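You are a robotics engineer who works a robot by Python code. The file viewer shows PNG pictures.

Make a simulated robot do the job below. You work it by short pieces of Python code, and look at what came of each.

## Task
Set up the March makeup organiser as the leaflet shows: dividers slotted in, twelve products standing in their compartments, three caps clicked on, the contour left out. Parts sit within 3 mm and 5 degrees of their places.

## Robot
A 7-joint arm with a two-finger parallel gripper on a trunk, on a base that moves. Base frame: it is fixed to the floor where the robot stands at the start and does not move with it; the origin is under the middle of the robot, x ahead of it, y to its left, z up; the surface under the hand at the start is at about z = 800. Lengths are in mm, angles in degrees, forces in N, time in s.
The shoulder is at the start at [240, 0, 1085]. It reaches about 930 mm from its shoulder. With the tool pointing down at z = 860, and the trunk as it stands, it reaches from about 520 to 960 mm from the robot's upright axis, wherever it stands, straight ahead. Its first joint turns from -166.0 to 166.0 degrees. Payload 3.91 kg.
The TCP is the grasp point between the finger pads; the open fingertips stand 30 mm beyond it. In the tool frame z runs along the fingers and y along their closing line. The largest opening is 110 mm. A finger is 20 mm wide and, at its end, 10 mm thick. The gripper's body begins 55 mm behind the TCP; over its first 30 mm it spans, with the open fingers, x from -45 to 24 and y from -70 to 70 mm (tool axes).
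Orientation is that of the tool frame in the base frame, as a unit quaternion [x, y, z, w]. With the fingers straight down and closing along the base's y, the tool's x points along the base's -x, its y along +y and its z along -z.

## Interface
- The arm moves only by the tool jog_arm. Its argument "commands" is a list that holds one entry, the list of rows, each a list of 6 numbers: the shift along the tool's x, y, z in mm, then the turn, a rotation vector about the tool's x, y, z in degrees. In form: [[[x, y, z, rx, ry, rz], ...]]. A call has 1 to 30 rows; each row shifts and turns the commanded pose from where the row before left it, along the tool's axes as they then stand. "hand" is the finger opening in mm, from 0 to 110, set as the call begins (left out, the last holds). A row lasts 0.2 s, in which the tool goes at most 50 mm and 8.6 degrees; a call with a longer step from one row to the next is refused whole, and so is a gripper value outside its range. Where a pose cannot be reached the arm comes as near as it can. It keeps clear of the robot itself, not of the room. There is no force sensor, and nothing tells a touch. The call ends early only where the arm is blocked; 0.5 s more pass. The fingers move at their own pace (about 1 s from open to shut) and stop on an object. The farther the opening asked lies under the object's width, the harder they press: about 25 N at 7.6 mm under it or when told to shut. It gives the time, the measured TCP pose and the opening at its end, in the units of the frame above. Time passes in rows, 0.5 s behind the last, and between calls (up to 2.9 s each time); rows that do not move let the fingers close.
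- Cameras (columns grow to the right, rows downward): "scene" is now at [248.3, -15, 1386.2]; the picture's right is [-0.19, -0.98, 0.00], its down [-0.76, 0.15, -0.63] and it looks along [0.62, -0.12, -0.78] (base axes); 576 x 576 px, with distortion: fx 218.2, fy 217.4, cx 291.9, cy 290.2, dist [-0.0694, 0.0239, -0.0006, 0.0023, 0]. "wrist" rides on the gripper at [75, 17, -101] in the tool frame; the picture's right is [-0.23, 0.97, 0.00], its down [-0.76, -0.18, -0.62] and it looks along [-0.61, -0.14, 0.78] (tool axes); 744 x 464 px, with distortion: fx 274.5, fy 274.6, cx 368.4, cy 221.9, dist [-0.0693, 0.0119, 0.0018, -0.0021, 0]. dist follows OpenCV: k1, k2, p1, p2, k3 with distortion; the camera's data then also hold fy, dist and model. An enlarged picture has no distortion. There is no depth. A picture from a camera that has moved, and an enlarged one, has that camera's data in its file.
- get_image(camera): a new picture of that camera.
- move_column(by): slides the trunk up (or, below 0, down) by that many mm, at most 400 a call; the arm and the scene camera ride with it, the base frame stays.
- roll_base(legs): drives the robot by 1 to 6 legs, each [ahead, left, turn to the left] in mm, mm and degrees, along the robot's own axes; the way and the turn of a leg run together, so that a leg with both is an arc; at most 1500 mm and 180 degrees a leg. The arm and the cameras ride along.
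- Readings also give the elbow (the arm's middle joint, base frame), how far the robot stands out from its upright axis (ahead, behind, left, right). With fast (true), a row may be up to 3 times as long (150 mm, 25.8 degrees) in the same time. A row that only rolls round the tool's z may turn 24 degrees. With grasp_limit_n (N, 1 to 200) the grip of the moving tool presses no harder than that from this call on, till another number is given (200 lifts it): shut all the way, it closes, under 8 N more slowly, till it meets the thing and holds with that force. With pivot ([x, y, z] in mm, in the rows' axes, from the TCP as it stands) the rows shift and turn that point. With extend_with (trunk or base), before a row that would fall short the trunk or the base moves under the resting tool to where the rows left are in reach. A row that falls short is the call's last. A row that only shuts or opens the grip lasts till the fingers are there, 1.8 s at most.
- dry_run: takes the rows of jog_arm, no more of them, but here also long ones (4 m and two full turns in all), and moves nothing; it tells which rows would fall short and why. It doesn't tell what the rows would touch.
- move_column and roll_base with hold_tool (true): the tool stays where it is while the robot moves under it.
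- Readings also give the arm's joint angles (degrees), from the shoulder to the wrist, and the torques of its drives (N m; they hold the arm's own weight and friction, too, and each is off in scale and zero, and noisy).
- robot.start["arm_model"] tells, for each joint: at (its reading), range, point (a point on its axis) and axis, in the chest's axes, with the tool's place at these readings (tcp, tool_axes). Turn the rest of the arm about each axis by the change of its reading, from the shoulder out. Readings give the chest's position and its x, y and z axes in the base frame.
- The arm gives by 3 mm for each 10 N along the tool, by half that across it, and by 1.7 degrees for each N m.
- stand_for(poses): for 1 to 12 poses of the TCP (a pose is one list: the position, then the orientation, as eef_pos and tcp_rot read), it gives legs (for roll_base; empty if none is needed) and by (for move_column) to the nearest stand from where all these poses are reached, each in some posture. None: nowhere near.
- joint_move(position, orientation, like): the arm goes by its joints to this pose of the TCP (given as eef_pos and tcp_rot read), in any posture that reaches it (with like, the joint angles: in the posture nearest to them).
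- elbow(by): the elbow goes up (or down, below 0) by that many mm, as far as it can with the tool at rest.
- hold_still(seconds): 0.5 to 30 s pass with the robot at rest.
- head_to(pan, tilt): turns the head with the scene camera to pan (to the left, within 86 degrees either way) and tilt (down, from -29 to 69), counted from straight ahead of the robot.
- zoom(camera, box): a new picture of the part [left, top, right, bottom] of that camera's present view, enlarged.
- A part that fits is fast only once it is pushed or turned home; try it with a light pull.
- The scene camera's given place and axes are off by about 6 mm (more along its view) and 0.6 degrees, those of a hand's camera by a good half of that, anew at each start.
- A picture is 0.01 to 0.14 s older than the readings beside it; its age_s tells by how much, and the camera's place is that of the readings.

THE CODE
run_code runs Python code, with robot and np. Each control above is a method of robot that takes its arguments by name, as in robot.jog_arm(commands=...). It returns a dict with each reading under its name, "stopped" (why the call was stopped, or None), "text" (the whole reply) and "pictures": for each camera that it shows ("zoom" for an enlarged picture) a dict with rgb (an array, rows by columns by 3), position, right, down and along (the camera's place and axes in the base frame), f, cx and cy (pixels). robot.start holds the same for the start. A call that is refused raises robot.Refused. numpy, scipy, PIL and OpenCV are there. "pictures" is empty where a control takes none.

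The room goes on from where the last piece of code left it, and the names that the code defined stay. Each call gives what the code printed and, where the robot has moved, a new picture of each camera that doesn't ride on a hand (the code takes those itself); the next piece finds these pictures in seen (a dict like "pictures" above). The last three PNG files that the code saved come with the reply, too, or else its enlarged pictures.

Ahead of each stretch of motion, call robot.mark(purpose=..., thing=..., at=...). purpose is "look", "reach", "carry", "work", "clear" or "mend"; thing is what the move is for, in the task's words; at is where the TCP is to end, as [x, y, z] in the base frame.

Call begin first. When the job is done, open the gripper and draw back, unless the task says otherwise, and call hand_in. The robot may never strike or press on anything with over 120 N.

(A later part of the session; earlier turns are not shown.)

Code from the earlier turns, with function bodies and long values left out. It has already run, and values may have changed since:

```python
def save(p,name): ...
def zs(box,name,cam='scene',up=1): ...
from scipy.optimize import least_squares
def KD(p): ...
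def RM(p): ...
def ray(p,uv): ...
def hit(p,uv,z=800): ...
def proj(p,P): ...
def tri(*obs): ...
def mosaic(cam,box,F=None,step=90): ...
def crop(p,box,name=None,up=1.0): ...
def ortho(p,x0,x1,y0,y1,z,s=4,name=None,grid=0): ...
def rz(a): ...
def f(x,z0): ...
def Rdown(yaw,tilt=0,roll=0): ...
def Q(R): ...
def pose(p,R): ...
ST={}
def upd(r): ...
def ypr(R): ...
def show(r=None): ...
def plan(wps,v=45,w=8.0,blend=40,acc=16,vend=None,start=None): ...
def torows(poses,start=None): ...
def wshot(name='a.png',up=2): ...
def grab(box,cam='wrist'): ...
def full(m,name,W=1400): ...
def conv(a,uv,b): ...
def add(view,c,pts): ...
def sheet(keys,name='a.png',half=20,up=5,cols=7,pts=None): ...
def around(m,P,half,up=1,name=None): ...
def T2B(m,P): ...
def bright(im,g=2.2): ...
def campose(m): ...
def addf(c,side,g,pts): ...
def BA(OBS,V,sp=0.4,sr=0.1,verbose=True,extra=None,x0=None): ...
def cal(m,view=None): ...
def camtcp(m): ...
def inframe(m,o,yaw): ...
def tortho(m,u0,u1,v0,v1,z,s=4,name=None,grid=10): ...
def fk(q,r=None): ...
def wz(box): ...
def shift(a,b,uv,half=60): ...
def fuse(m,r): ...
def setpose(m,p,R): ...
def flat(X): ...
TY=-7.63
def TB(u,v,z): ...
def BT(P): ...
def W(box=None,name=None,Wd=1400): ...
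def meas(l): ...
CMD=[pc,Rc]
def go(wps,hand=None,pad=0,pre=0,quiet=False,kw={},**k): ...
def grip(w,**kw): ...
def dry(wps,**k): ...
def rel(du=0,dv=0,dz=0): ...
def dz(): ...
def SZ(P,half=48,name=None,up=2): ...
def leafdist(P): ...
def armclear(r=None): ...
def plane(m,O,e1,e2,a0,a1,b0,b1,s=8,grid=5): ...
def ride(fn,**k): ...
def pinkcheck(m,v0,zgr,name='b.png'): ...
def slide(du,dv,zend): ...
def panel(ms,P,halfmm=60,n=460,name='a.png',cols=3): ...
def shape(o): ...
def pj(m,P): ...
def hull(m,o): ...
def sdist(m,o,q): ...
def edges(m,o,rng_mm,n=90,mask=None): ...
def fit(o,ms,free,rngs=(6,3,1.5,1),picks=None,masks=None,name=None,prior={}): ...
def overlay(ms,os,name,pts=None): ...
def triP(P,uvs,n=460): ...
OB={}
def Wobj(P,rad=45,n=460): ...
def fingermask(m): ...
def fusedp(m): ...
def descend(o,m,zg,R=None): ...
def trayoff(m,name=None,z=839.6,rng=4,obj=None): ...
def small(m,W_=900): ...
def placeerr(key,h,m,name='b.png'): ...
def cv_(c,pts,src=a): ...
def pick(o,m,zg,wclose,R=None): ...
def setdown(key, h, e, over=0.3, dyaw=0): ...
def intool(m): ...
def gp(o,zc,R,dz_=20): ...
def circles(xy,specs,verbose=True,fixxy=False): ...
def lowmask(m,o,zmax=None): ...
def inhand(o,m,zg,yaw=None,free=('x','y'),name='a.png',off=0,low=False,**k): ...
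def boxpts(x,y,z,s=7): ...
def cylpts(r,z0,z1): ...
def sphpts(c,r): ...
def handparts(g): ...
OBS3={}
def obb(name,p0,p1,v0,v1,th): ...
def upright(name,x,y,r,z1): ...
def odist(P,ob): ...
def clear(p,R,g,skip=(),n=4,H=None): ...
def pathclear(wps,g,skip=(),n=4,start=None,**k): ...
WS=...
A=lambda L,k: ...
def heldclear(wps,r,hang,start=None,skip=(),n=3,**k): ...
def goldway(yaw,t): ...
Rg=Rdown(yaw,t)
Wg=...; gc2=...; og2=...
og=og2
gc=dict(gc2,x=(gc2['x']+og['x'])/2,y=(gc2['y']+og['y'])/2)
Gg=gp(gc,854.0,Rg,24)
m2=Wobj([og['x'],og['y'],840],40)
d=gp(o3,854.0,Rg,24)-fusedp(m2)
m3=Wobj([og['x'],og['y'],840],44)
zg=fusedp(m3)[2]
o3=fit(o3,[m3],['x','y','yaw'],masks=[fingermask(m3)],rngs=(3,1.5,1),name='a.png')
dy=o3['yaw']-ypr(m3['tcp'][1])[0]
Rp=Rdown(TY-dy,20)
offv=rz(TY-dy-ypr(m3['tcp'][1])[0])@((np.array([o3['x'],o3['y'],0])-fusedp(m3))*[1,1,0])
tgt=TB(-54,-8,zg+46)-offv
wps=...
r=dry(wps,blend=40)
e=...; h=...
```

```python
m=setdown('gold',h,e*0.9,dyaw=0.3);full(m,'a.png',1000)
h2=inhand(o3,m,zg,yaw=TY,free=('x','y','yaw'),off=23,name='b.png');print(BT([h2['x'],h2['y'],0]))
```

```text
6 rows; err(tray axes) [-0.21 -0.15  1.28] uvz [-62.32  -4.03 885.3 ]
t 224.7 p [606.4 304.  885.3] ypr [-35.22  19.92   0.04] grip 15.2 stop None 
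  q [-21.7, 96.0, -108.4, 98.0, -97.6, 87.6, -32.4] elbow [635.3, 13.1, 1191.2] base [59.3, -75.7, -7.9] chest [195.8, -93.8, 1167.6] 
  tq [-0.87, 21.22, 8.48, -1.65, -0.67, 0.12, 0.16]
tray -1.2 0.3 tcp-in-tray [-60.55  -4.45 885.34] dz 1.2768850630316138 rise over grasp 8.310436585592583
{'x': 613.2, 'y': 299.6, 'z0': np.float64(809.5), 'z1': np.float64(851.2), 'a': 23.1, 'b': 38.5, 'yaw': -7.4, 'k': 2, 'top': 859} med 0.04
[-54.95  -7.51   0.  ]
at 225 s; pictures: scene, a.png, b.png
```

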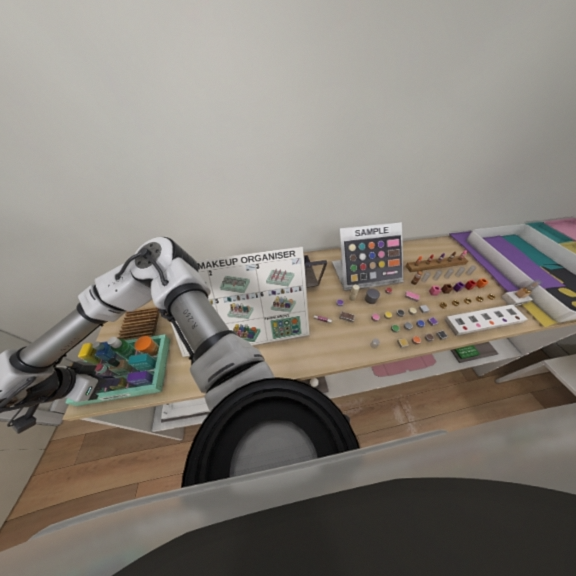

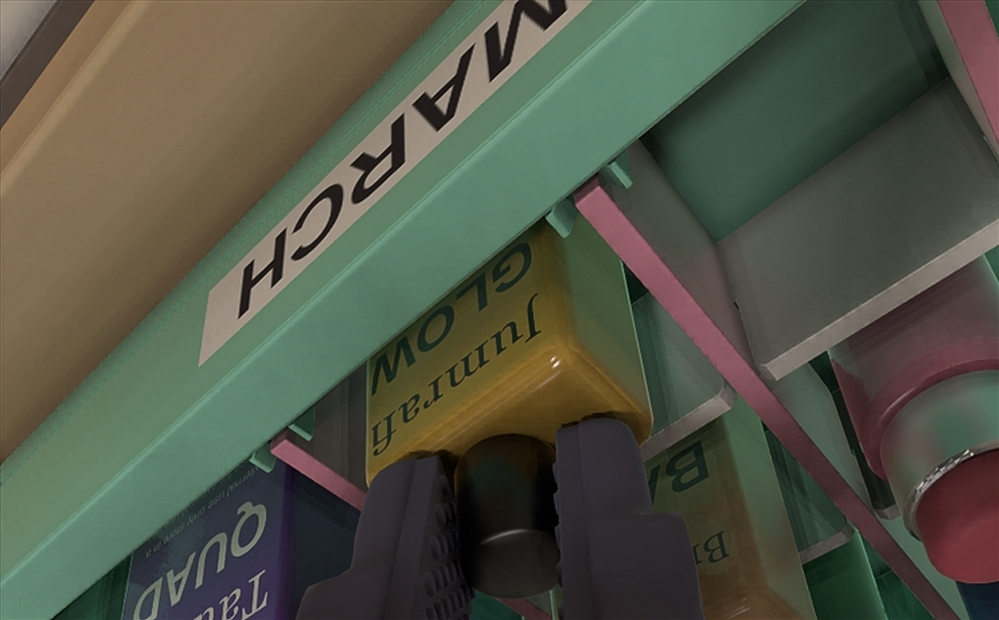

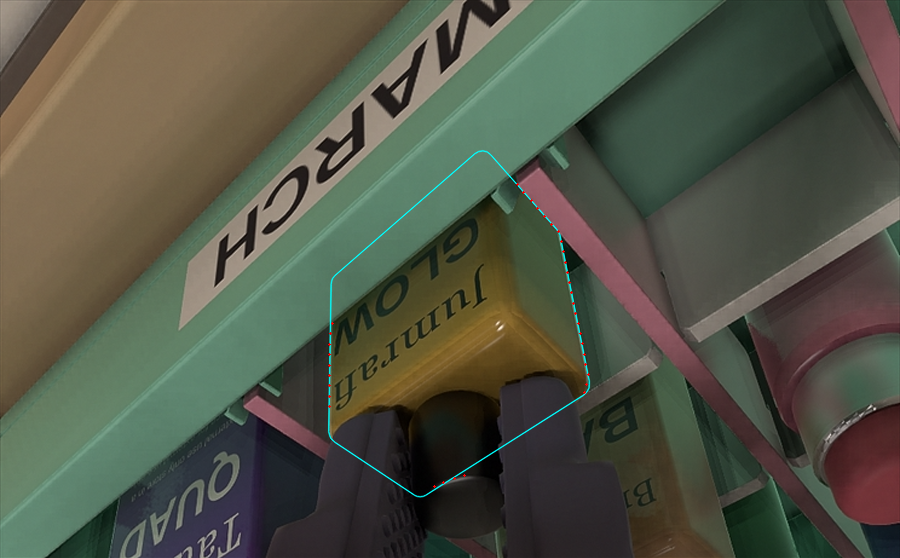

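```python
S10=cal(mosaic('scene',[300,190,576,420]));full(S10,'a.png',1500);print(S10['rgb'].shape,BT(S10['position']))
S11=cal(mosaic('scene',[376,290,576,490]));full(S11,'b.png',1000);print(S11['rgb'].shape)
print({k:v for k,v in ST['r'].items() if k not in('pictures','text')})
```

```text
(1461, 1730, 3) [-316.46 -462.83 1473.21]
(1273, 1266, 3)
{'stopped': None, 'time': 224.7, 'eef_pos': [606.4, 304.0, 885.3], 'tcp_rot': [0.298, 0.939, -0.052, 0.165], 'gripper_width': 15.2, 'joint angles': [-21.7, 96.0, -108.4, 98.0, -97.6, 87.6, -32.4], 'joint torques': [-0.87, 21.22, 8.48, -1.65, -0.67, 0.12, 0.16], 'elbow': [635.3, 13.1, 1191.2], "joints allow a turn about the tool's z of": [210.0, -140.0], 'trunk travel left (down, up)': [-682.0, 0.0], 'robot x, y, heading': [59.3, -75.7, -7.9], 'stands out': [633.0, 340.0, 539.0, 340.0], 'chest position': [195.8, -93.8, 1167.6], 'chest axes': [[0.9907, -0.136, -0.0001], [0.136, 0.9907, 0.0], [0.0001, 0.0, 1.0]], 'head pan, tilt': [-10.9, 51.0]}
at 225 s; pictures: a.png, b.png
```

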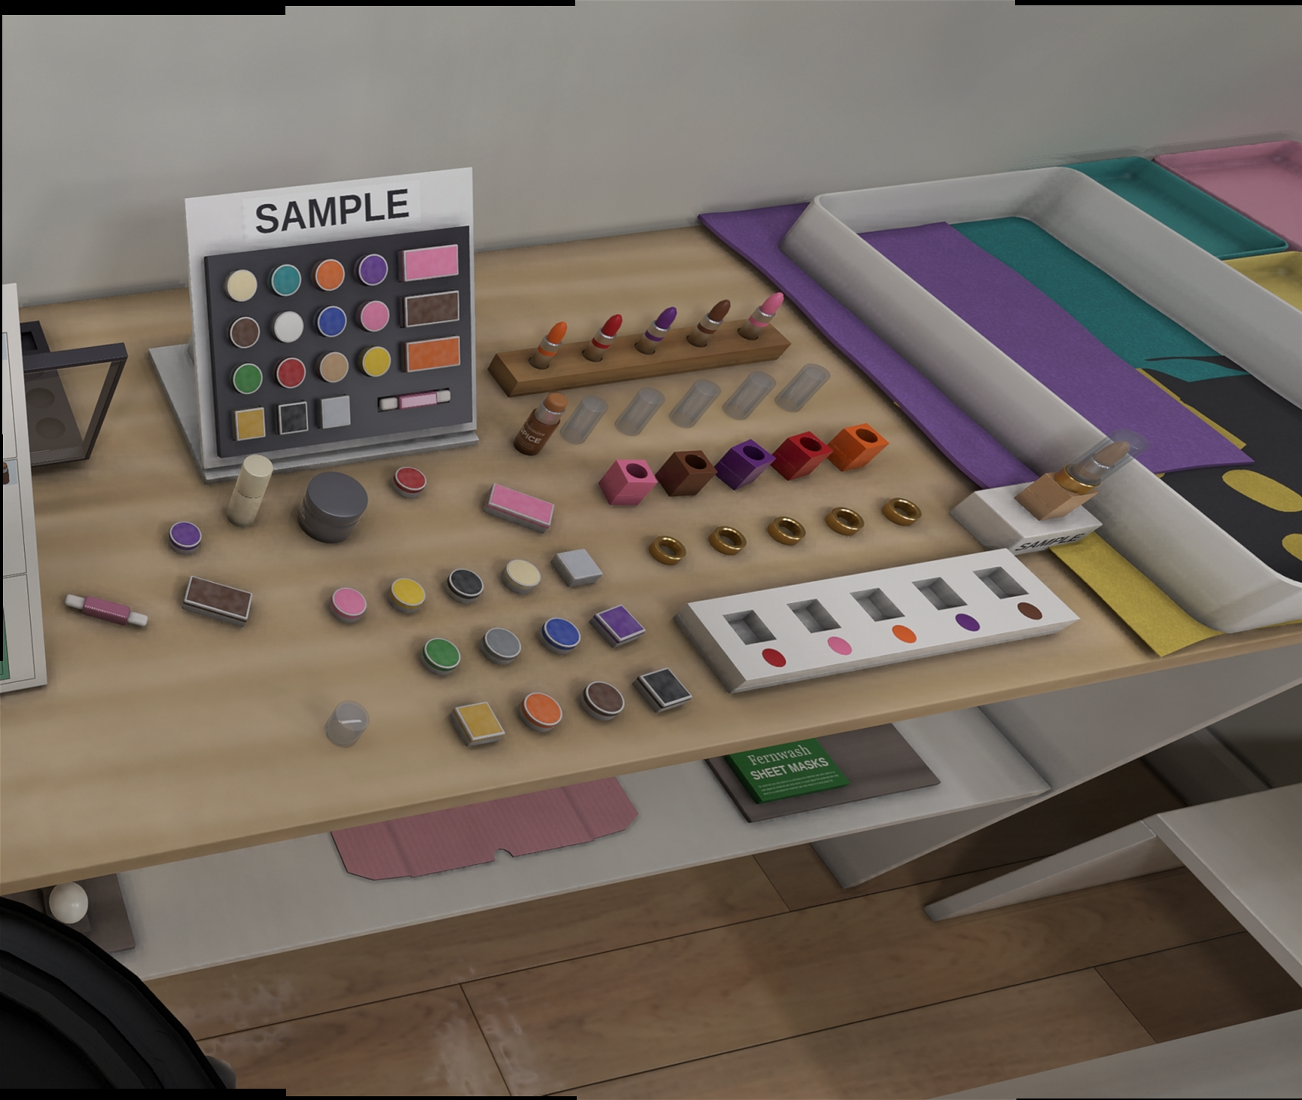

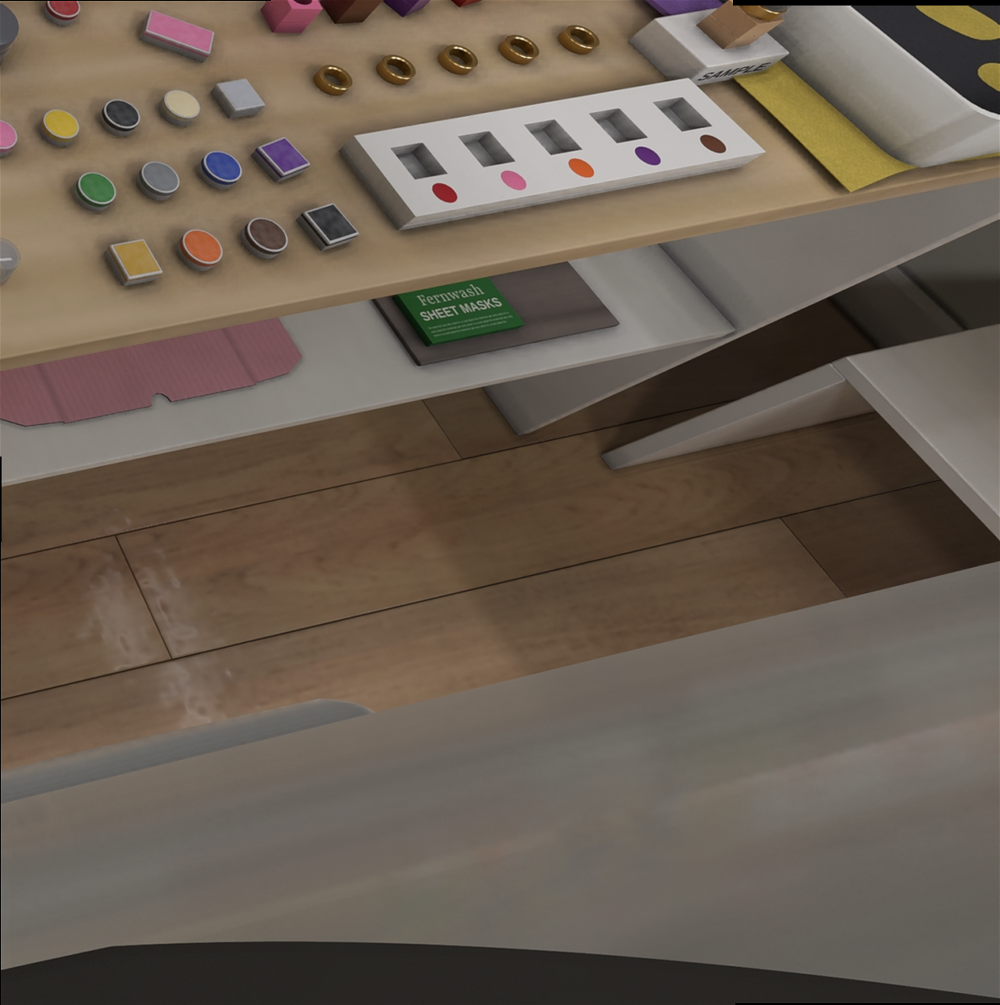

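```python
kb=1266/1000;ka=1730/1302
ft=hit(S11,(610*kb,462*kb),0);print('stool foot',BT(ft))
for z in (400,450,500,600,700):print(z,BT(hit(S11,(848*kb,358*kb),z)),BT(hit(S11,(998*kb,512*kb),z)))
print('table leg',BT(hit(S11,(520*kb,433*kb),0)))
for nm,uv,z in [('edge',(0,885),801),('edge',(1100,660),801),('rack fl',(510,395),801),('rack fr',(785,358),801),('rack bl',(488,372),801),('rack fl top',(515,383),815),('tube1',(578,430),801),('tube2',(633,422),801),('brown',(529,440),801),('pink sq',(620,490),801),('stand fr',(478,443),801),('stand fl',(207,478),801),('wall',(600,228),801),('clearcap',(345,730),801),('hole1',(541,361),815),('hole2',(596,353),815),('hole5',(753,330),815)]:
    print(nm,BT(hit(S10,(uv[0]*ka,uv[1]*ka),z)))
def height(m,xy,uv):
    o,d=ray(m,uv);t=((np.array(xy)-o[:2])@d[:2])/(d[:2]@d[:2]);return o+t*d
h1=hit(S10,(541*ka,361*ka),815);print('orange tip',BT(height(S10,h1[:2],(563*ka,323*ka))))
h1=hit(S10,(578*ka,430*ka),801);print('tube top',BT(height(S10,h1[:2],(593*ka,405*ka))))
print('base',BT([59.3,-75.7,0]))
print('stand top right',BT(hit(S10,(472*ka,168*ka),990)),BT(hit(S10,(186*ka,198*ka),990)))
full(WS,'a.png',1500);
```

```text
stool foot [ -165.24 -1906.5      0.  ]
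400 [ -162.03 -1848.19   400.  ] [ -315.63 -1849.29   400.  ]
450 [ -169.22 -1783.65   450.  ] [ -315.67 -1784.7    450.  ]
500 [ -176.42 -1719.11   500.  ] [ -315.71 -1720.1    500.  ]
600 [ -190.81 -1590.02   600.  ] [ -315.79 -1590.92   600.  ]
700 [ -205.2  -1460.93   700.  ] [ -315.86 -1461.73   700.  ]
table leg [ -109.   -1813.59     0.  ]
edge [-118.01 -527.35  801.  ]
edge [ -109.28 -1401.09   801.  ]
rack fl [  236.43 -1100.69   801.  ]
rack fr [  234.5  -1398.09   801.  ]
rack bl [  269.09 -1096.08   801.  ]
rack fl top [  238.64 -1100.52   815.  ]
tube1 [  183.46 -1139.04   801.  ]
tube2 [  183.41 -1195.77   801.  ]
brown [  180.25 -1087.29   801.  ]
pink sq [  111.59 -1134.55   801.  ]
stand fr [  185.29 -1039.03   801.  ]
stand fl [ 190.29 -780.05  801.  ]
wall [  459.74 -1340.88   801.  ]
clearcap [ -56.79 -798.78  801.  ]
hole1 [  261.68 -1141.44   815.  ]
hole2 [  262.35 -1200.7    815.  ]
hole5 [  264.54 -1375.48   815.  ]
orange tip [  262.68 -1140.58   862.69]
tube top [  185.06 -1137.85   832.99]
base [-554.16 -453.01    0.  ]
stand top right [  338.59 -1034.43   990.  ] [ 339.92 -775.93  990.  ]
at 225 s; pictures: a.png
```

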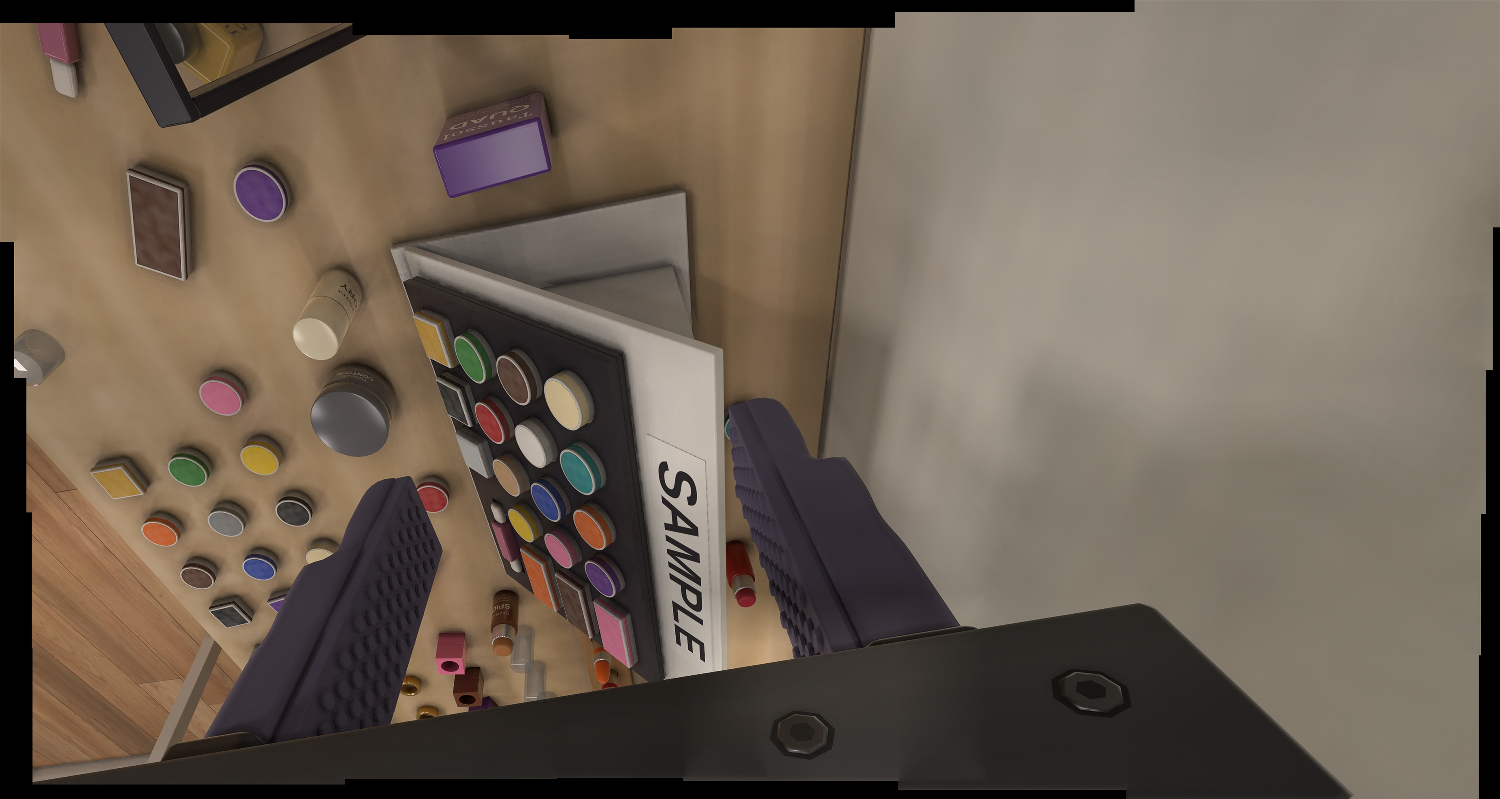

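```python
def tbox(name,u0,u1,v0,v1,z0,z1): OBS3[name]=(TB((u0+u1)/2,(v0+v1)/2,(z0+z1)/2),rz(TY).T,np.array([abs(u1-u0),abs(v1-v0),z1-z0])/2)
tbox('rack',234,288,-1400,-1096,800,816);tbox('racksticks',254,271,-1385,-1133,800,866);tbox('tubes',173,194,-1380,-1127,800,842);tbox('squares',98,126,-1380,-1120,800,832)
upright('brown',*TB(177,-1080,0)[:2],12,867)
for k in('sample','samppal','sampfoot','wall'):
    c,A_,hh=OBS3[k];print(k,BT(c),hh)
red=dict(x=TB(381,-1055,0)[0],y=TB(381,-1055,0)[1])
def stickgrasp(o,yaw,t,zsh):
    R=Rdown(yaw,t);a=np.radians(abs(t));hC=-3.5*min(1,abs(t)/20)+10*np.cos(a)*min(1,abs(t)/35)**1;zC=zsh+1+10*np.sin(a)
    hd=R[:,2]*[1,1,0];hd=hd/max(np.linalg.norm(hd),1e-9)
    return np.array([o['x'],o['y'],zC])+hd*hC-30*R[:,2],R
out=[]
for yr in range(30,121,10):
    row=[]
    for t in (10,20,25,30,35,40,45,50):
        G_,R_=stickgrasp(red,TY+yr,t,840);c=clear(G_,R_,28,(),1)[0];row.append('%5.1f %s/%s'%(c[0],c[1][:3],c[2][:5]))
    print(yr,'|'.join(row))
for yr in range(30,121,10):
    row=[]
    for t in (10,20,25,30,35,40,45,50):
        G_,R_=stickgrasp(red,TY+yr-180,-t,840);c=clear(G_,R_,28,(),1)[0];row.append('%5.1f %s/%s'%(c[0],c[1][:3],c[2][:5]))
    print(yr-180,'|'.join(row))
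```

```text
sample [ 266.54 -907.5   896.9 ] [119.15 132.5    4.  ]
samppal [ 250.35 -913.    905.59] [ 93.99 125.    14.  ]
sampfoot [ 268.  -907.5  805. ] [ 85.  132.5   5. ]
wall [  471. -1000.  1150.] [ 450. 2000.   25.]
30  -9.1 bod/sampp|-11.4 bod/sampp|-12.3 bod/sampp|-11.8 bod/sampp|-12.2 bod/sampp|-10.9 bod/sampp| -8.2 bod/sampp| -4.7 bod/sampp
40  -8.5 bod/sampp| -8.3 bod/sampp| -6.5 bod/sampp| -7.3 bod/sampp| -4.9 bod/sampp| -3.0 bod/sampl| -2.8 cam/racks| -6.6 cam/racks
50  -3.8 bod/sampl| -4.4 bod/sampp| -4.4 bod/sampp| -2.3 bod/sampl| -0.3 bod/sampl|  3.5 bod/sampl| -4.0 cam/racks| -7.9 cam/racks
60  -3.1 bod/sampl| -3.5 bod/sampl| -1.2 bod/sampl|  3.0 bod/sampl|  7.4 bod/sampl| 12.1 bod/sampl|  0.9 cam/racks| -6.6 cam/racks
70  -3.5 bod/sampl|  2.6 bod/sampl|  6.8 bod/wall|  9.1 bod/wall| 11.3 bod/wall| 14.0 bod/wall| 16.5 bod/wall| 11.1 cam/racks
80  -1.9 bod/sampl|  0.8 bod/wall|  1.9 bod/wall|  3.1 bod/wall|  4.2 bod/wall|  5.6 bod/wall|  6.9 bod/wall|  8.1 bod/wall
90  -1.0 bod/wall| -1.0 bod/wall| -1.0 bod/wall| -1.0 bod/wall| -1.0 bod/wall| -1.0 bod/wall| -1.0 bod/wall| -1.0 bod/wall
100  -7.8 bod/wall|-11.3 bod/wall|-13.3 wri/wall|-16.3 wri/wall|-19.1 wri/wall|-22.0 wri/wall|-24.6 wri/wall|-23.5 wri/wall
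110 -12.5 bod/wall|-23.7 wri/wall|-25.0 wri/wall|-25.0 bod/wall|-24.9 bod/wall|-24.9 bod/wall|-25.0 bod/wall|-24.9 wri/wall
120 -16.4 wri/wall|-24.7 bod/wall|-24.9 bod/wall|-24.9 bod/wall|-24.9 bod/wall|-25.0 rin/wall|-25.0 wri/wall|-25.0 cam/wall
-150 -22.6 cam/wall|-11.4 bod/sampp|-12.3 bod/sampp|-11.8 bod/sampp|-12.2 bod/sampp|-10.9 bod/sampp| -8.2 bod/sampp| -4.7 bod/sampp
-140 -19.7 cam/wall| -8.3 bod/sampp| -6.5 bod/sampp| -7.3 bod/sampp| -4.9 bod/sampp| -3.0 bod/sampl| -1.9 bod/sampl|  0.8 bod/sampl
-130 -14.8 cam/wall| -4.4 bod/sampp| -4.4 bod/sampp| -2.3 bod/sampl| -0.3 bod/sampl|  3.5 bod/sampl|  6.6 bod/sampl| 10.1 bod/sampl
-120  -8.1 cam/wall| -3.5 bod/sampl| -1.2 bod/sampl|  3.0 bod/sampl|  7.4 bod/sampl| 12.1 bod/sampl| 17.4 bod/sampl| 23.2 bod/sampl
-110  -3.5 bod/sampl|  2.6 bod/sampl|  6.8 bod/wall|  9.1 bod/wall| 11.3 bod/wall| 14.0 bod/wall| 16.5 bod/wall| 19.0 bod/wall
-100  -1.9 bod/sampl|  0.8 bod/wall|  1.9 bod/wall|  3.1 bod/wall|  4.2 bod/wall|  5.6 bod/wall|  6.9 bod/wall|  8.1 bod/wall
-90  -1.0 bod/wall| -1.0 bod/wall| -1.0 bod/wall| -1.0 bod/wall| -1.0 bod/wall| -1.0 bod/wall| -1.0 bod/wall| -1.0 bod/wall
-80  -7.8 bod/wall|-11.3 bod/wall|-13.4 wri/wall|-16.5 wri/wall|-19.5 wri/wall|-22.4 wri/wall|-24.8 wri/wall|-24.5 wri/wall
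-70 -12.5 bod/wall|-23.4 wri/wall|-24.8 wri/wall|-25.0 bod/wall|-24.9 bod/wall|-24.9 bod/wall|-25.0 bod/wall|-24.9 rin/wall
-60 -16.7 wri/wall|-24.8 wri/wall|-25.0 rin/wall|-24.9 bod/wall|-24.9 bod/wall|-24.9 bod/wall|-24.8 bod/wall|-24.9 bod/wall
at 225 s; pictures: none, as the robot has not moved
```

```python
robot.mark(purpose='clear',thing='gold GLOW bottle',at=[float(x) for x in CMD[0]+[0,0,70]])
grip(24)
Wr=W([200,0,560,260],'b.png',1000)
go([(CMD[0]+[0,0,75],None),(TB(0,-130,1010),Rdown(-60,0))],blend=35)
Wt=W([150,0,600,300],'c.png',1200)
Gr,Rr=stickgrasp(red,TY-115,-42,840)
robot.mark(purpose='reach',thing='red lipstick',at=[float(x) for x in Gr])
ride(robot.roll_base,legs=[[22,-540,0]])
print(BT([*ST['r']['robot x, y, heading'][:2],0]),BT(ST['p']))
Sr=SZ([red['x'],red['y'],850],40,'a.png',2)
```

```text
grip 24.1 t 225.5 uvz [-62.33  -3.93 885.4 ] d [-0.22 -0.06  1.38] None
9 rows; err(tray axes) [ 1.14 -1.33 -0.4 ] uvz [   1.14 -131.33 1009.6 ]
t 227.7 p [ 652.4  169.4 1009.6] ypr [-60.     0.06  -0.1 ] grip 24.1 stop None 
  q [11.5, 101.1, -89.9, 113.0, -79.6, 85.8, -26.6] elbow [638.9, -188.8, 1239.4] base [59.3, -75.7, -7.9] chest [195.7, -93.7, 1167.6] 
  tq [-1.66, 17.61, 8.21, -2.54, -0.26, -0.05, 0.11]
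t 232.3 p [ 601.3 -375.5 1010.4] ypr [-59.75   0.11  -0.2 ] grip 24.1 stop None 
  q [11.3, 101.1, -90.0, 112.9, -79.6, 85.8, -26.7] elbow [587.6, -737.2, 1232.4] base [4.6, -621.3, -7.7] chest [144.0, -640.6, 1166.5] 
  tq [-1.31, 17.64, 8.33, -2.08, -0.26, -0.19, 0.15]
[ -535.94 -1001.05     0.  ] [  22.84 -678.19 1010.4 ]
at 232 s; pictures: scene, b.png, c.png, a.png
```

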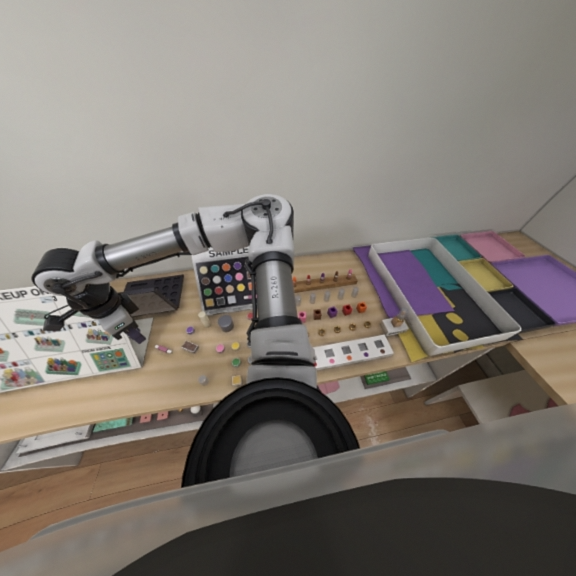

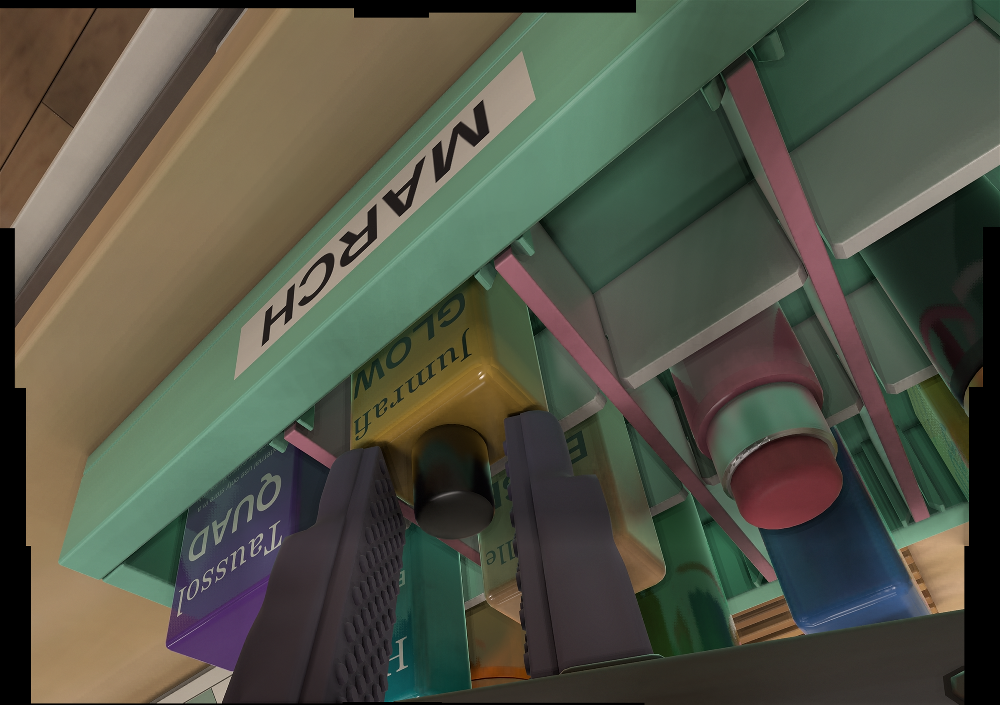

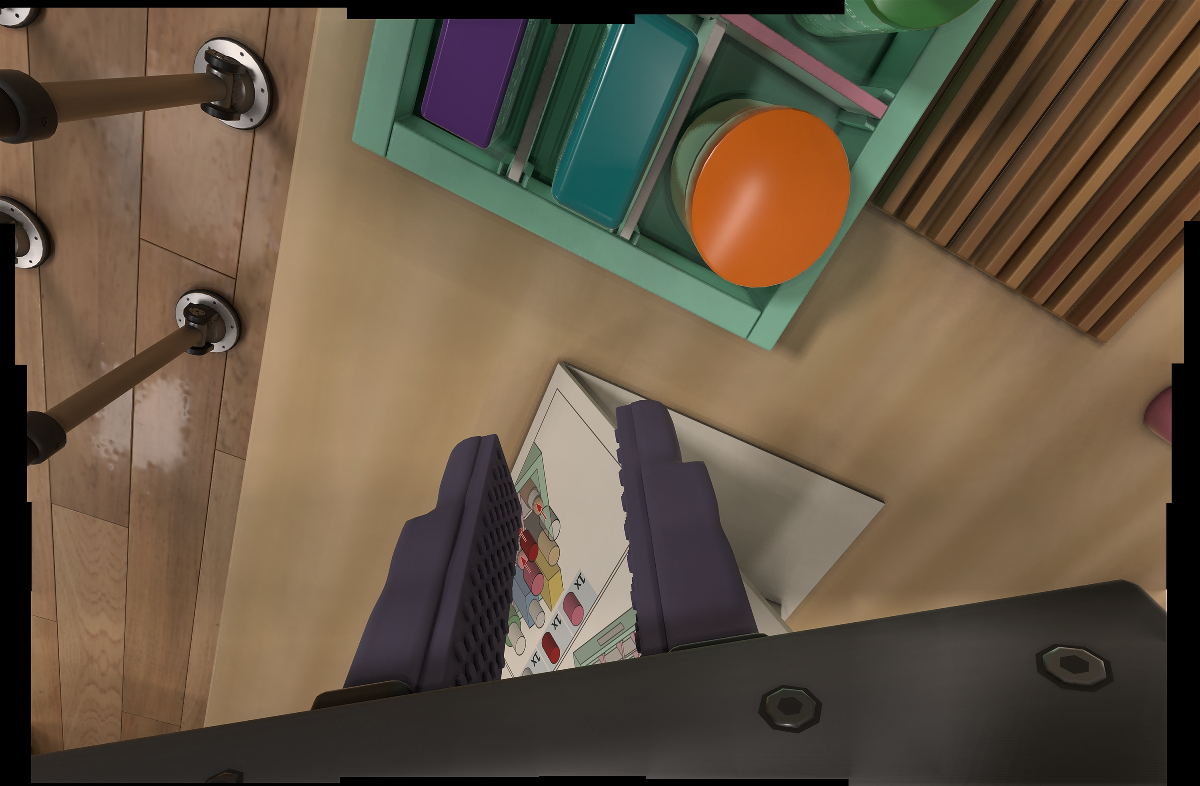

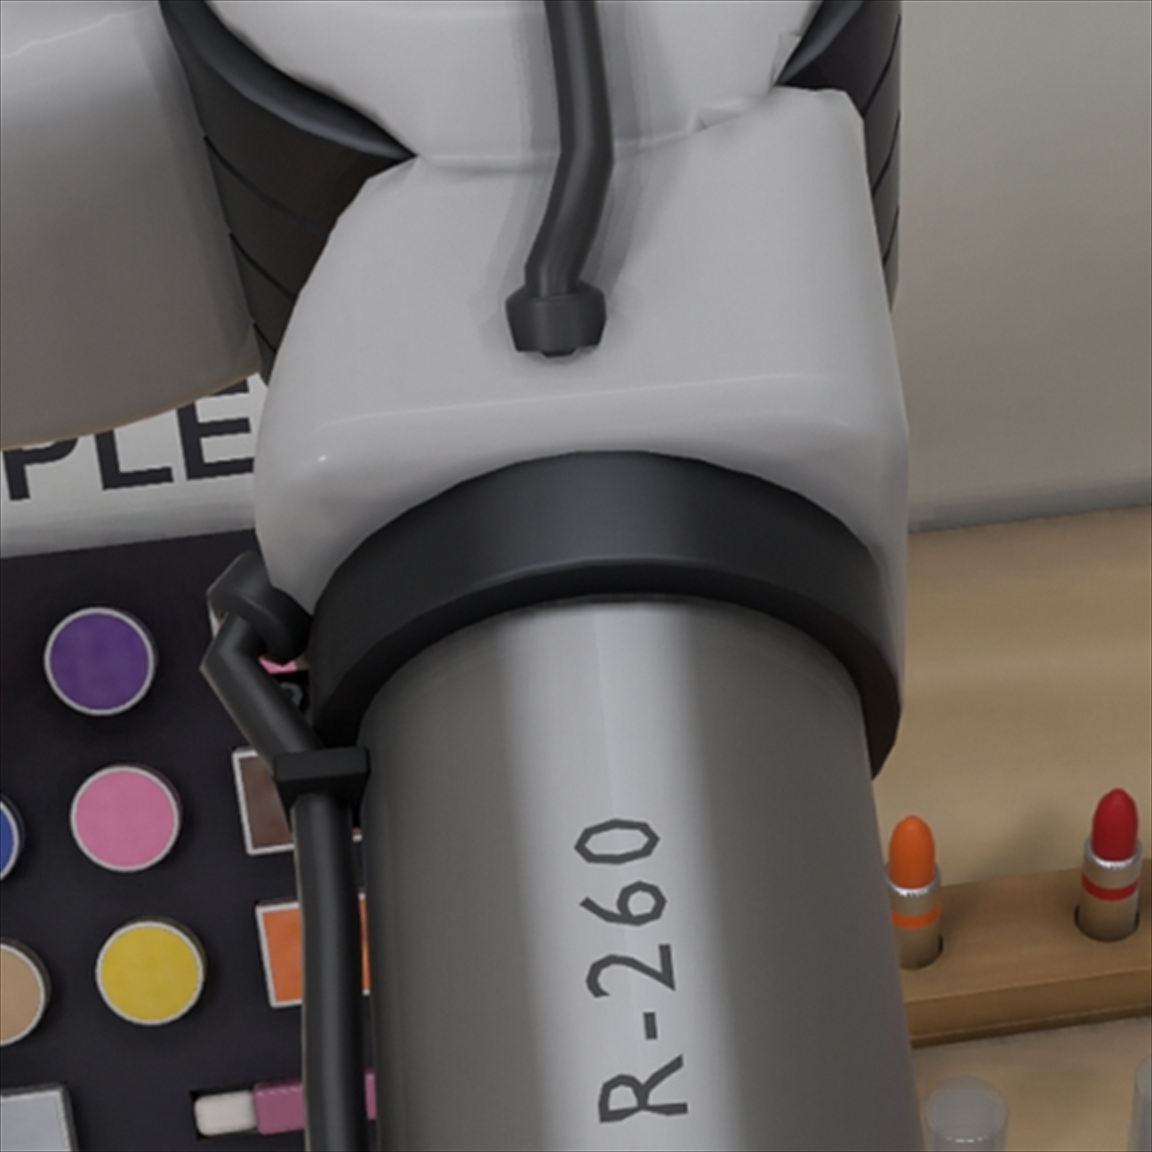

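```python
kk=Wt['rgb'].shape[1]/1200
for uv in [(232,82),(208,320),(20,232),(5,10)]:print(BT(hit(Wt,(uv[0]*kk,uv[1]*kk),5)))
pre=Gr-125*Rr[:,2]
wps=[(TB(70,-900,1040),Rdown(-95,-15)),(TB(215,-1125,1015),Rdown(TY-115,-35)),(pre,Rr)]
print(BT(pre),pathclear(wps,30,blend=60));r=dry(wps+[(Gr,Rr)],blend=60)
```

```text
[-437.72 -282.09    5.  ]
[-437.77 -619.89    5.  ]
[-708.02 -602.38    5.  ]
[-708.13 -325.73    5.  ]
[  338.83 -1145.43   962.88] [(55.4, 'body', 'wall'), (65.1, 'finger', 'samppal'), (65.6, 'finger', 'sample'), (67.8, 'cam', 'wall')]
20 1 every row is in reach
at 232 s; pictures: scene
```

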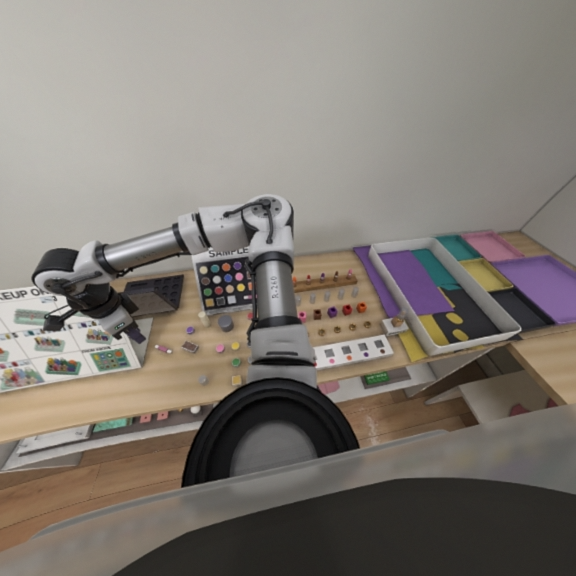

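```python
go(wps,hand=30,blend=60,vend=10)
Wf=W([120,0,640,320],'a.png',1400)
Wg=Wobj([red['x'],red['y'],840],45);full(Wg,'b.png',1116)
Sr=SZ([red['x'],red['y'],880],40,'c.png',2)
```

```text
18 rows; err(tray axes) [-1.95 -0.1   0.22] uvz [  336.88 -1145.54   963.1 ]
t 236.6 p [ 850.5 -880.4  963.1] ypr [-122.55  -41.85   -0.05] grip 30.1 stop None 
  q [58.2, 76.9, -78.5, 67.9, -70.5, 73.5, -61.2] elbow [419.1, -963.7, 1093.0] base [4.7, -621.2, -7.7] chest [144.1, -640.5, 1166.4] 
  tq [-0.52, 23.72, 7.96, 1.56, 0.4, -0.6, 0.14]
at 237 s; pictures: scene, a.png, b.png, c.png
```

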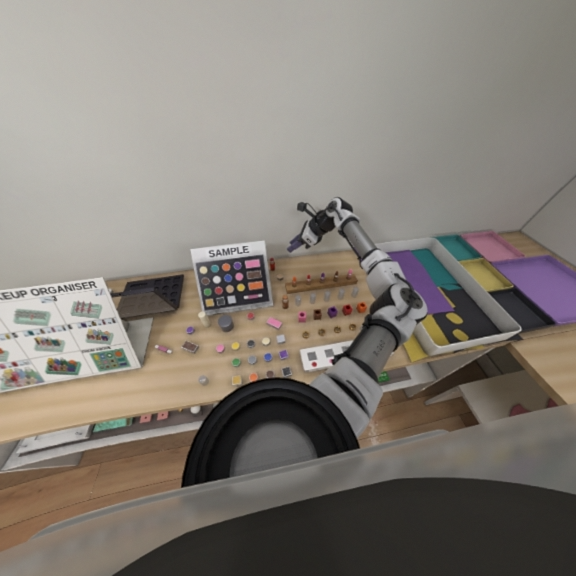

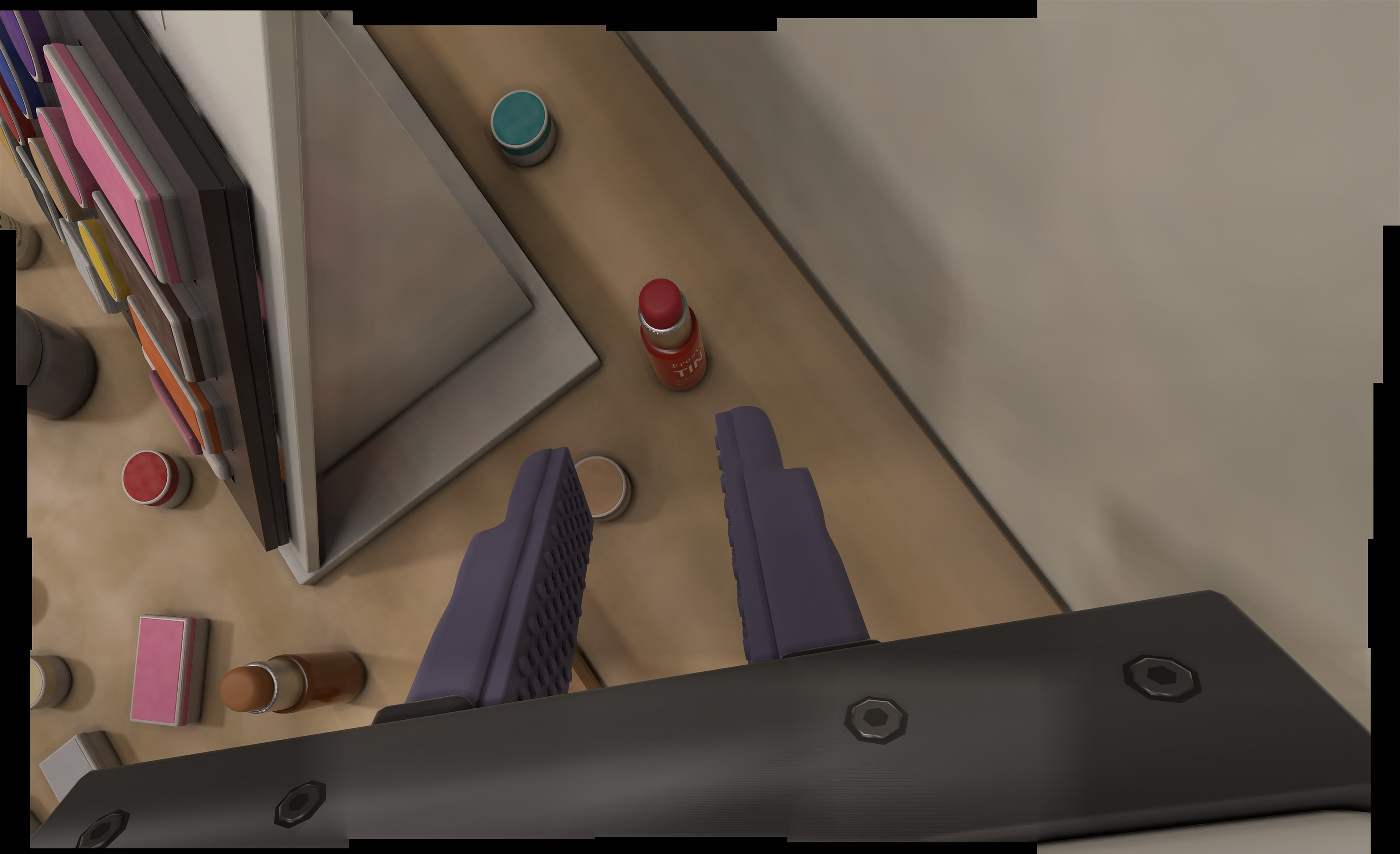

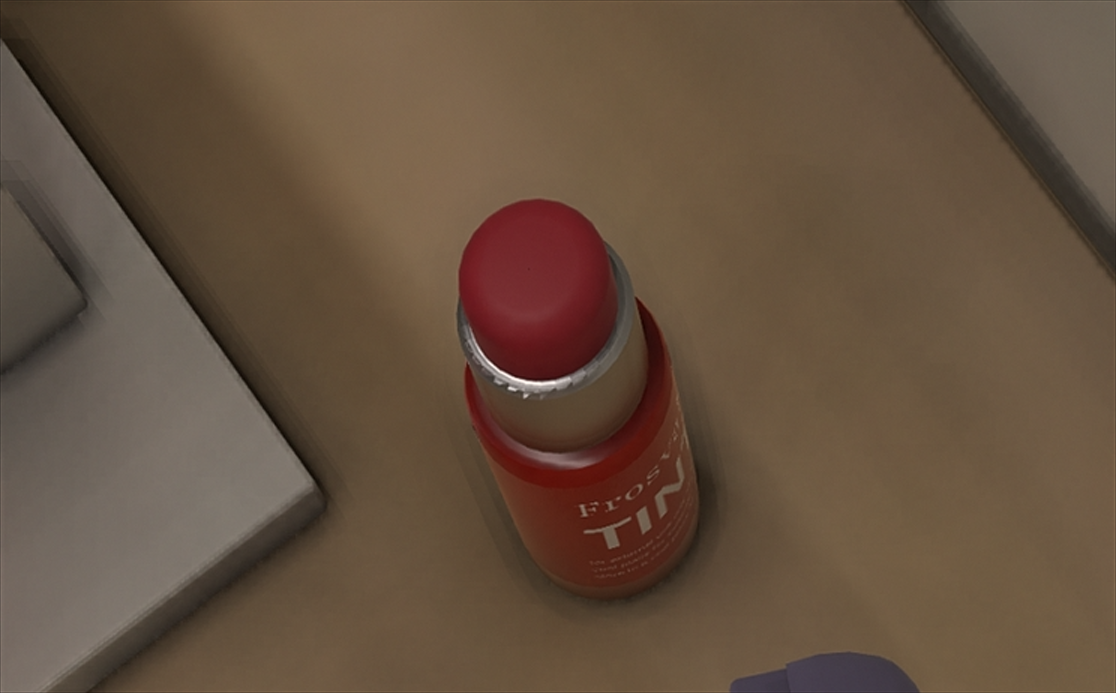

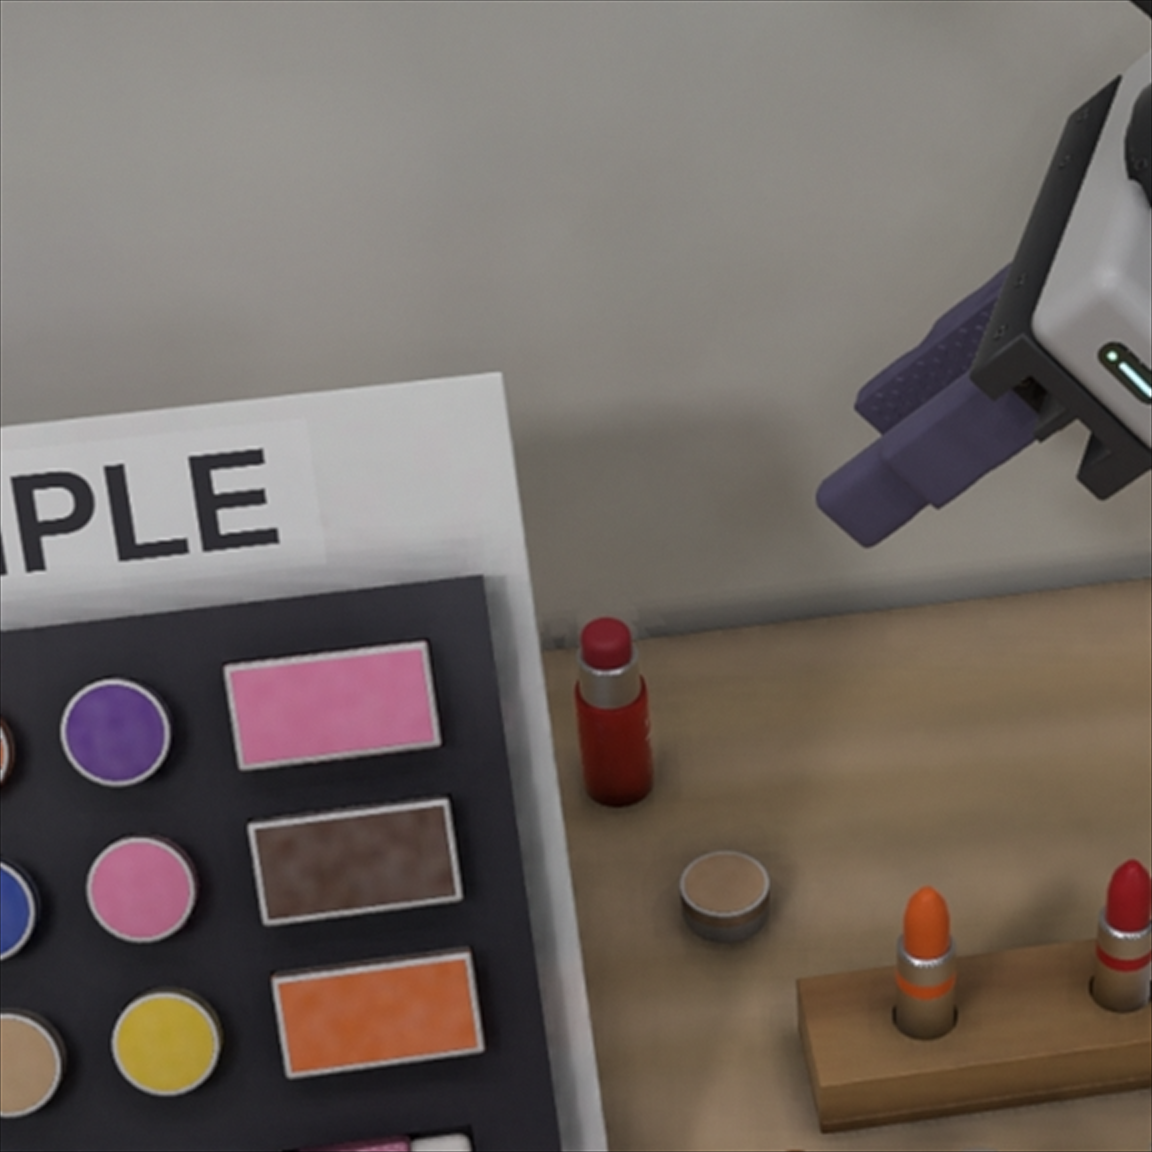

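```python
k=2/3
cT=A([(457,315),(462,345),(490,381),(535,397),(580,389),(620,350),(634,305),(622,262)],k)
cJ=A([(495,428),(530,447),(570,451),(610,437),(640,400),(647,370)],k)
cB=A([(540,565),(570,591),(610,598),(655,585),(688,552),(699,510)],k)
def circ1(m,pts,z):
    P=np.array([hit(m,p,z)[:2] for p in pts]);r=least_squares(lambda x:np.hypot(*(P-x[:2]).T)-x[2],[*P.mean(0),9]);return r.x.round(2),np.abs(r.fun).max().round(2)
print(circ1(Wg,cB,801),circ1(Wg,cJ,840),circ1(Wg,cT,854))
xy,sp=circles([red['x'],red['y']],{'base':(801,10.7,[(Wg,cB),(Sr,[(587,790),(600,801),(620,804),(640,800),(652,785)])]),'j':(840,8.8,[(Wg,cJ),(Sr,[(581,698),(595,705),(612,707),(630,703),(640,694)])]),'t':(854,8.8,[(Wg,cT),(Sr,[(579,660),(590,668),(608,671),(627,667),(637,657)])])})
print(BT([*xy,0]))
kk=Wf['rgb'].shape[1]/1400
for nm,uv,z in [('wall',(700,148),801),('wall',(1000,535),801),('foot',(600,362),807),('foot',(303,583),801)]:print(nm,BT(hit(Wf,(uv[0]*kk,uv[1]*kk),z)))
print('wall scene',BT(hit(Sr,(800,622),801)),'stand corner',BT(hit(Sr,(501,373),990)))
print(BT(tri((Sr,(501,373)),(S10,(472*ka,168*ka)))[0]))
print('tip',tri((Sr,(606,630)),(Wg,(528*k,268*k))))
```

```text
(array([ 906.01, -798.23,   10.71]), np.float64(0.1)) (array([ 905.95, -797.67,    9.23]), np.float64(0.19)) (array([ 905.83, -798.39,    8.87]), np.float64(0.11))
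[ 905.62 -798.71] {'base': (801.4, 10.43), 'j': (840.32, 8.83), 't': (854.74, 8.88)} rms 0.28
[  380.66 -1057.25     0.  ]
wall [ 442.43 -982.1   801.  ]
wall [  442.68 -1191.5    801.  ]
foot [  353.37 -1035.45   807.  ]
foot [  181.65 -1030.7    801.  ]
wall scene [  442.03 -1123.89   801.  ] stand corner [  338.43 -1033.98   990.  ]
[  338.03 -1033.96   990.36]
tip (array([ 905.32, -798.7 ,  863.3 ]), [0.2, 0.2])
at 237 s; pictures: none, as the robot has not moved
```

```python
red=dict(x=905.9,y=-798.4,z0=801.2,z1=840.3,r=10.6);OB['red']=red
c,A_,hh=OBS3['wall'];OBS3['wall']=(c-4*rz(TY)[:,0],A_,hh)
obb('sample',(183,809),(340,991),-775,-1035,-8) if False else None
for nm in('sample','sampfoot','samppal'):
    c,A_,hh=OBS3[nm];OBS3[nm]=(c+2.5*rz(TY)[:,1],A_,hh-[0,2.5,0])
for yr in(-113,-115,-118,-121):
    G_,R_=stickgrasp(red,TY+yr,-42,840.3);print(yr,G_,clear(G_,R_,28,(),3))
Gr,Rr=stickgrasp(red,TY-117,-42,840.3)
print(BT(Gr+30*Rr[:,2]))
```

```text
-113 [ 897.68 -812.29  870.29] [(14.1, 'body', 'wall'), (27.3, 'cam', 'wall'), (29.2, 'body', 'sample')]
-115 [ 897.2  -811.99  870.29] [(16.1, 'body', 'wall'), (26.6, 'body', 'sample'), (28.5, 'cam', 'wall')]
-118 [ 896.5  -811.52  870.29] [(19.3, 'body', 'wall'), (22.8, 'body', 'sample'), (27.9, 'body', 'samppal')]
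-121 [ 895.82 -811.01  870.29] [(19.1, 'body', 'sample'), (22.6, 'body', 'wall'), (24.7, 'body', 'samppal')]
[  382.68 -1053.4    847.99]
at 237 s; pictures: none, as the robot has not moved
```

```python
Gr,Rr=stickgrasp(red,TY-119,-42,840.3);d=Gr-fusedp(Wg);t=CMD[0]+d
robot.mark(purpose='reach',thing='red lipstick',at=[float(x) for x in Gr])
go([(t-55*Rr[:,2],Rr),(t,Rr)],v=26,acc=10,vend=5,blend=20)
m2=Wobj([red['x'],red['y'],845],34);full(m2,'a.png',1116)
col=dict(x=red['x'],y=red['y'],z0=840.3,z1=854.7,r=8.85)
o3=fit(red,[m2],['x','y'],masks=[lowmask(m2,red)],rngs=(2.5,1.5,1),name='b.png')
print('left',stickgrasp(o3,TY-119,-42,840.3)[0]-fusedp(m2),ypr(m2['tcp'][1]))
SZ([red['x'],red['y'],880],40,'c.png',2);
```

```text
9 rows; err(tray axes) [-1.96 -1.86 -0.  ] uvz [  373.05 -1072.89   870.4 ]
t 238.8 p [ 896.  -813.2  870.4] ypr [-126.69  -42.14   -0.09] grip 30.1 stop None 
  q [50.1, 70.4, -82.8, 63.8, -76.2, 61.4, -57.8] elbow [455.3, -922.0, 1049.1] base [4.7, -621.2, -7.7] chest [144.1, -640.5, 1166.4] 
  tq [-0.76, 22.82, 7.41, 1.97, 0.32, -0.66, 0.15]
{'x': 906.0, 'y': -799.1, 'z0': 801.2, 'z1': 840.3, 'r': 10.6} med 0.13
left [-0.14  1.35  0.06] [-126.67  -42.06   -0.07]
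at 239 s; pictures: scene, a.png, b.png, c.png
```

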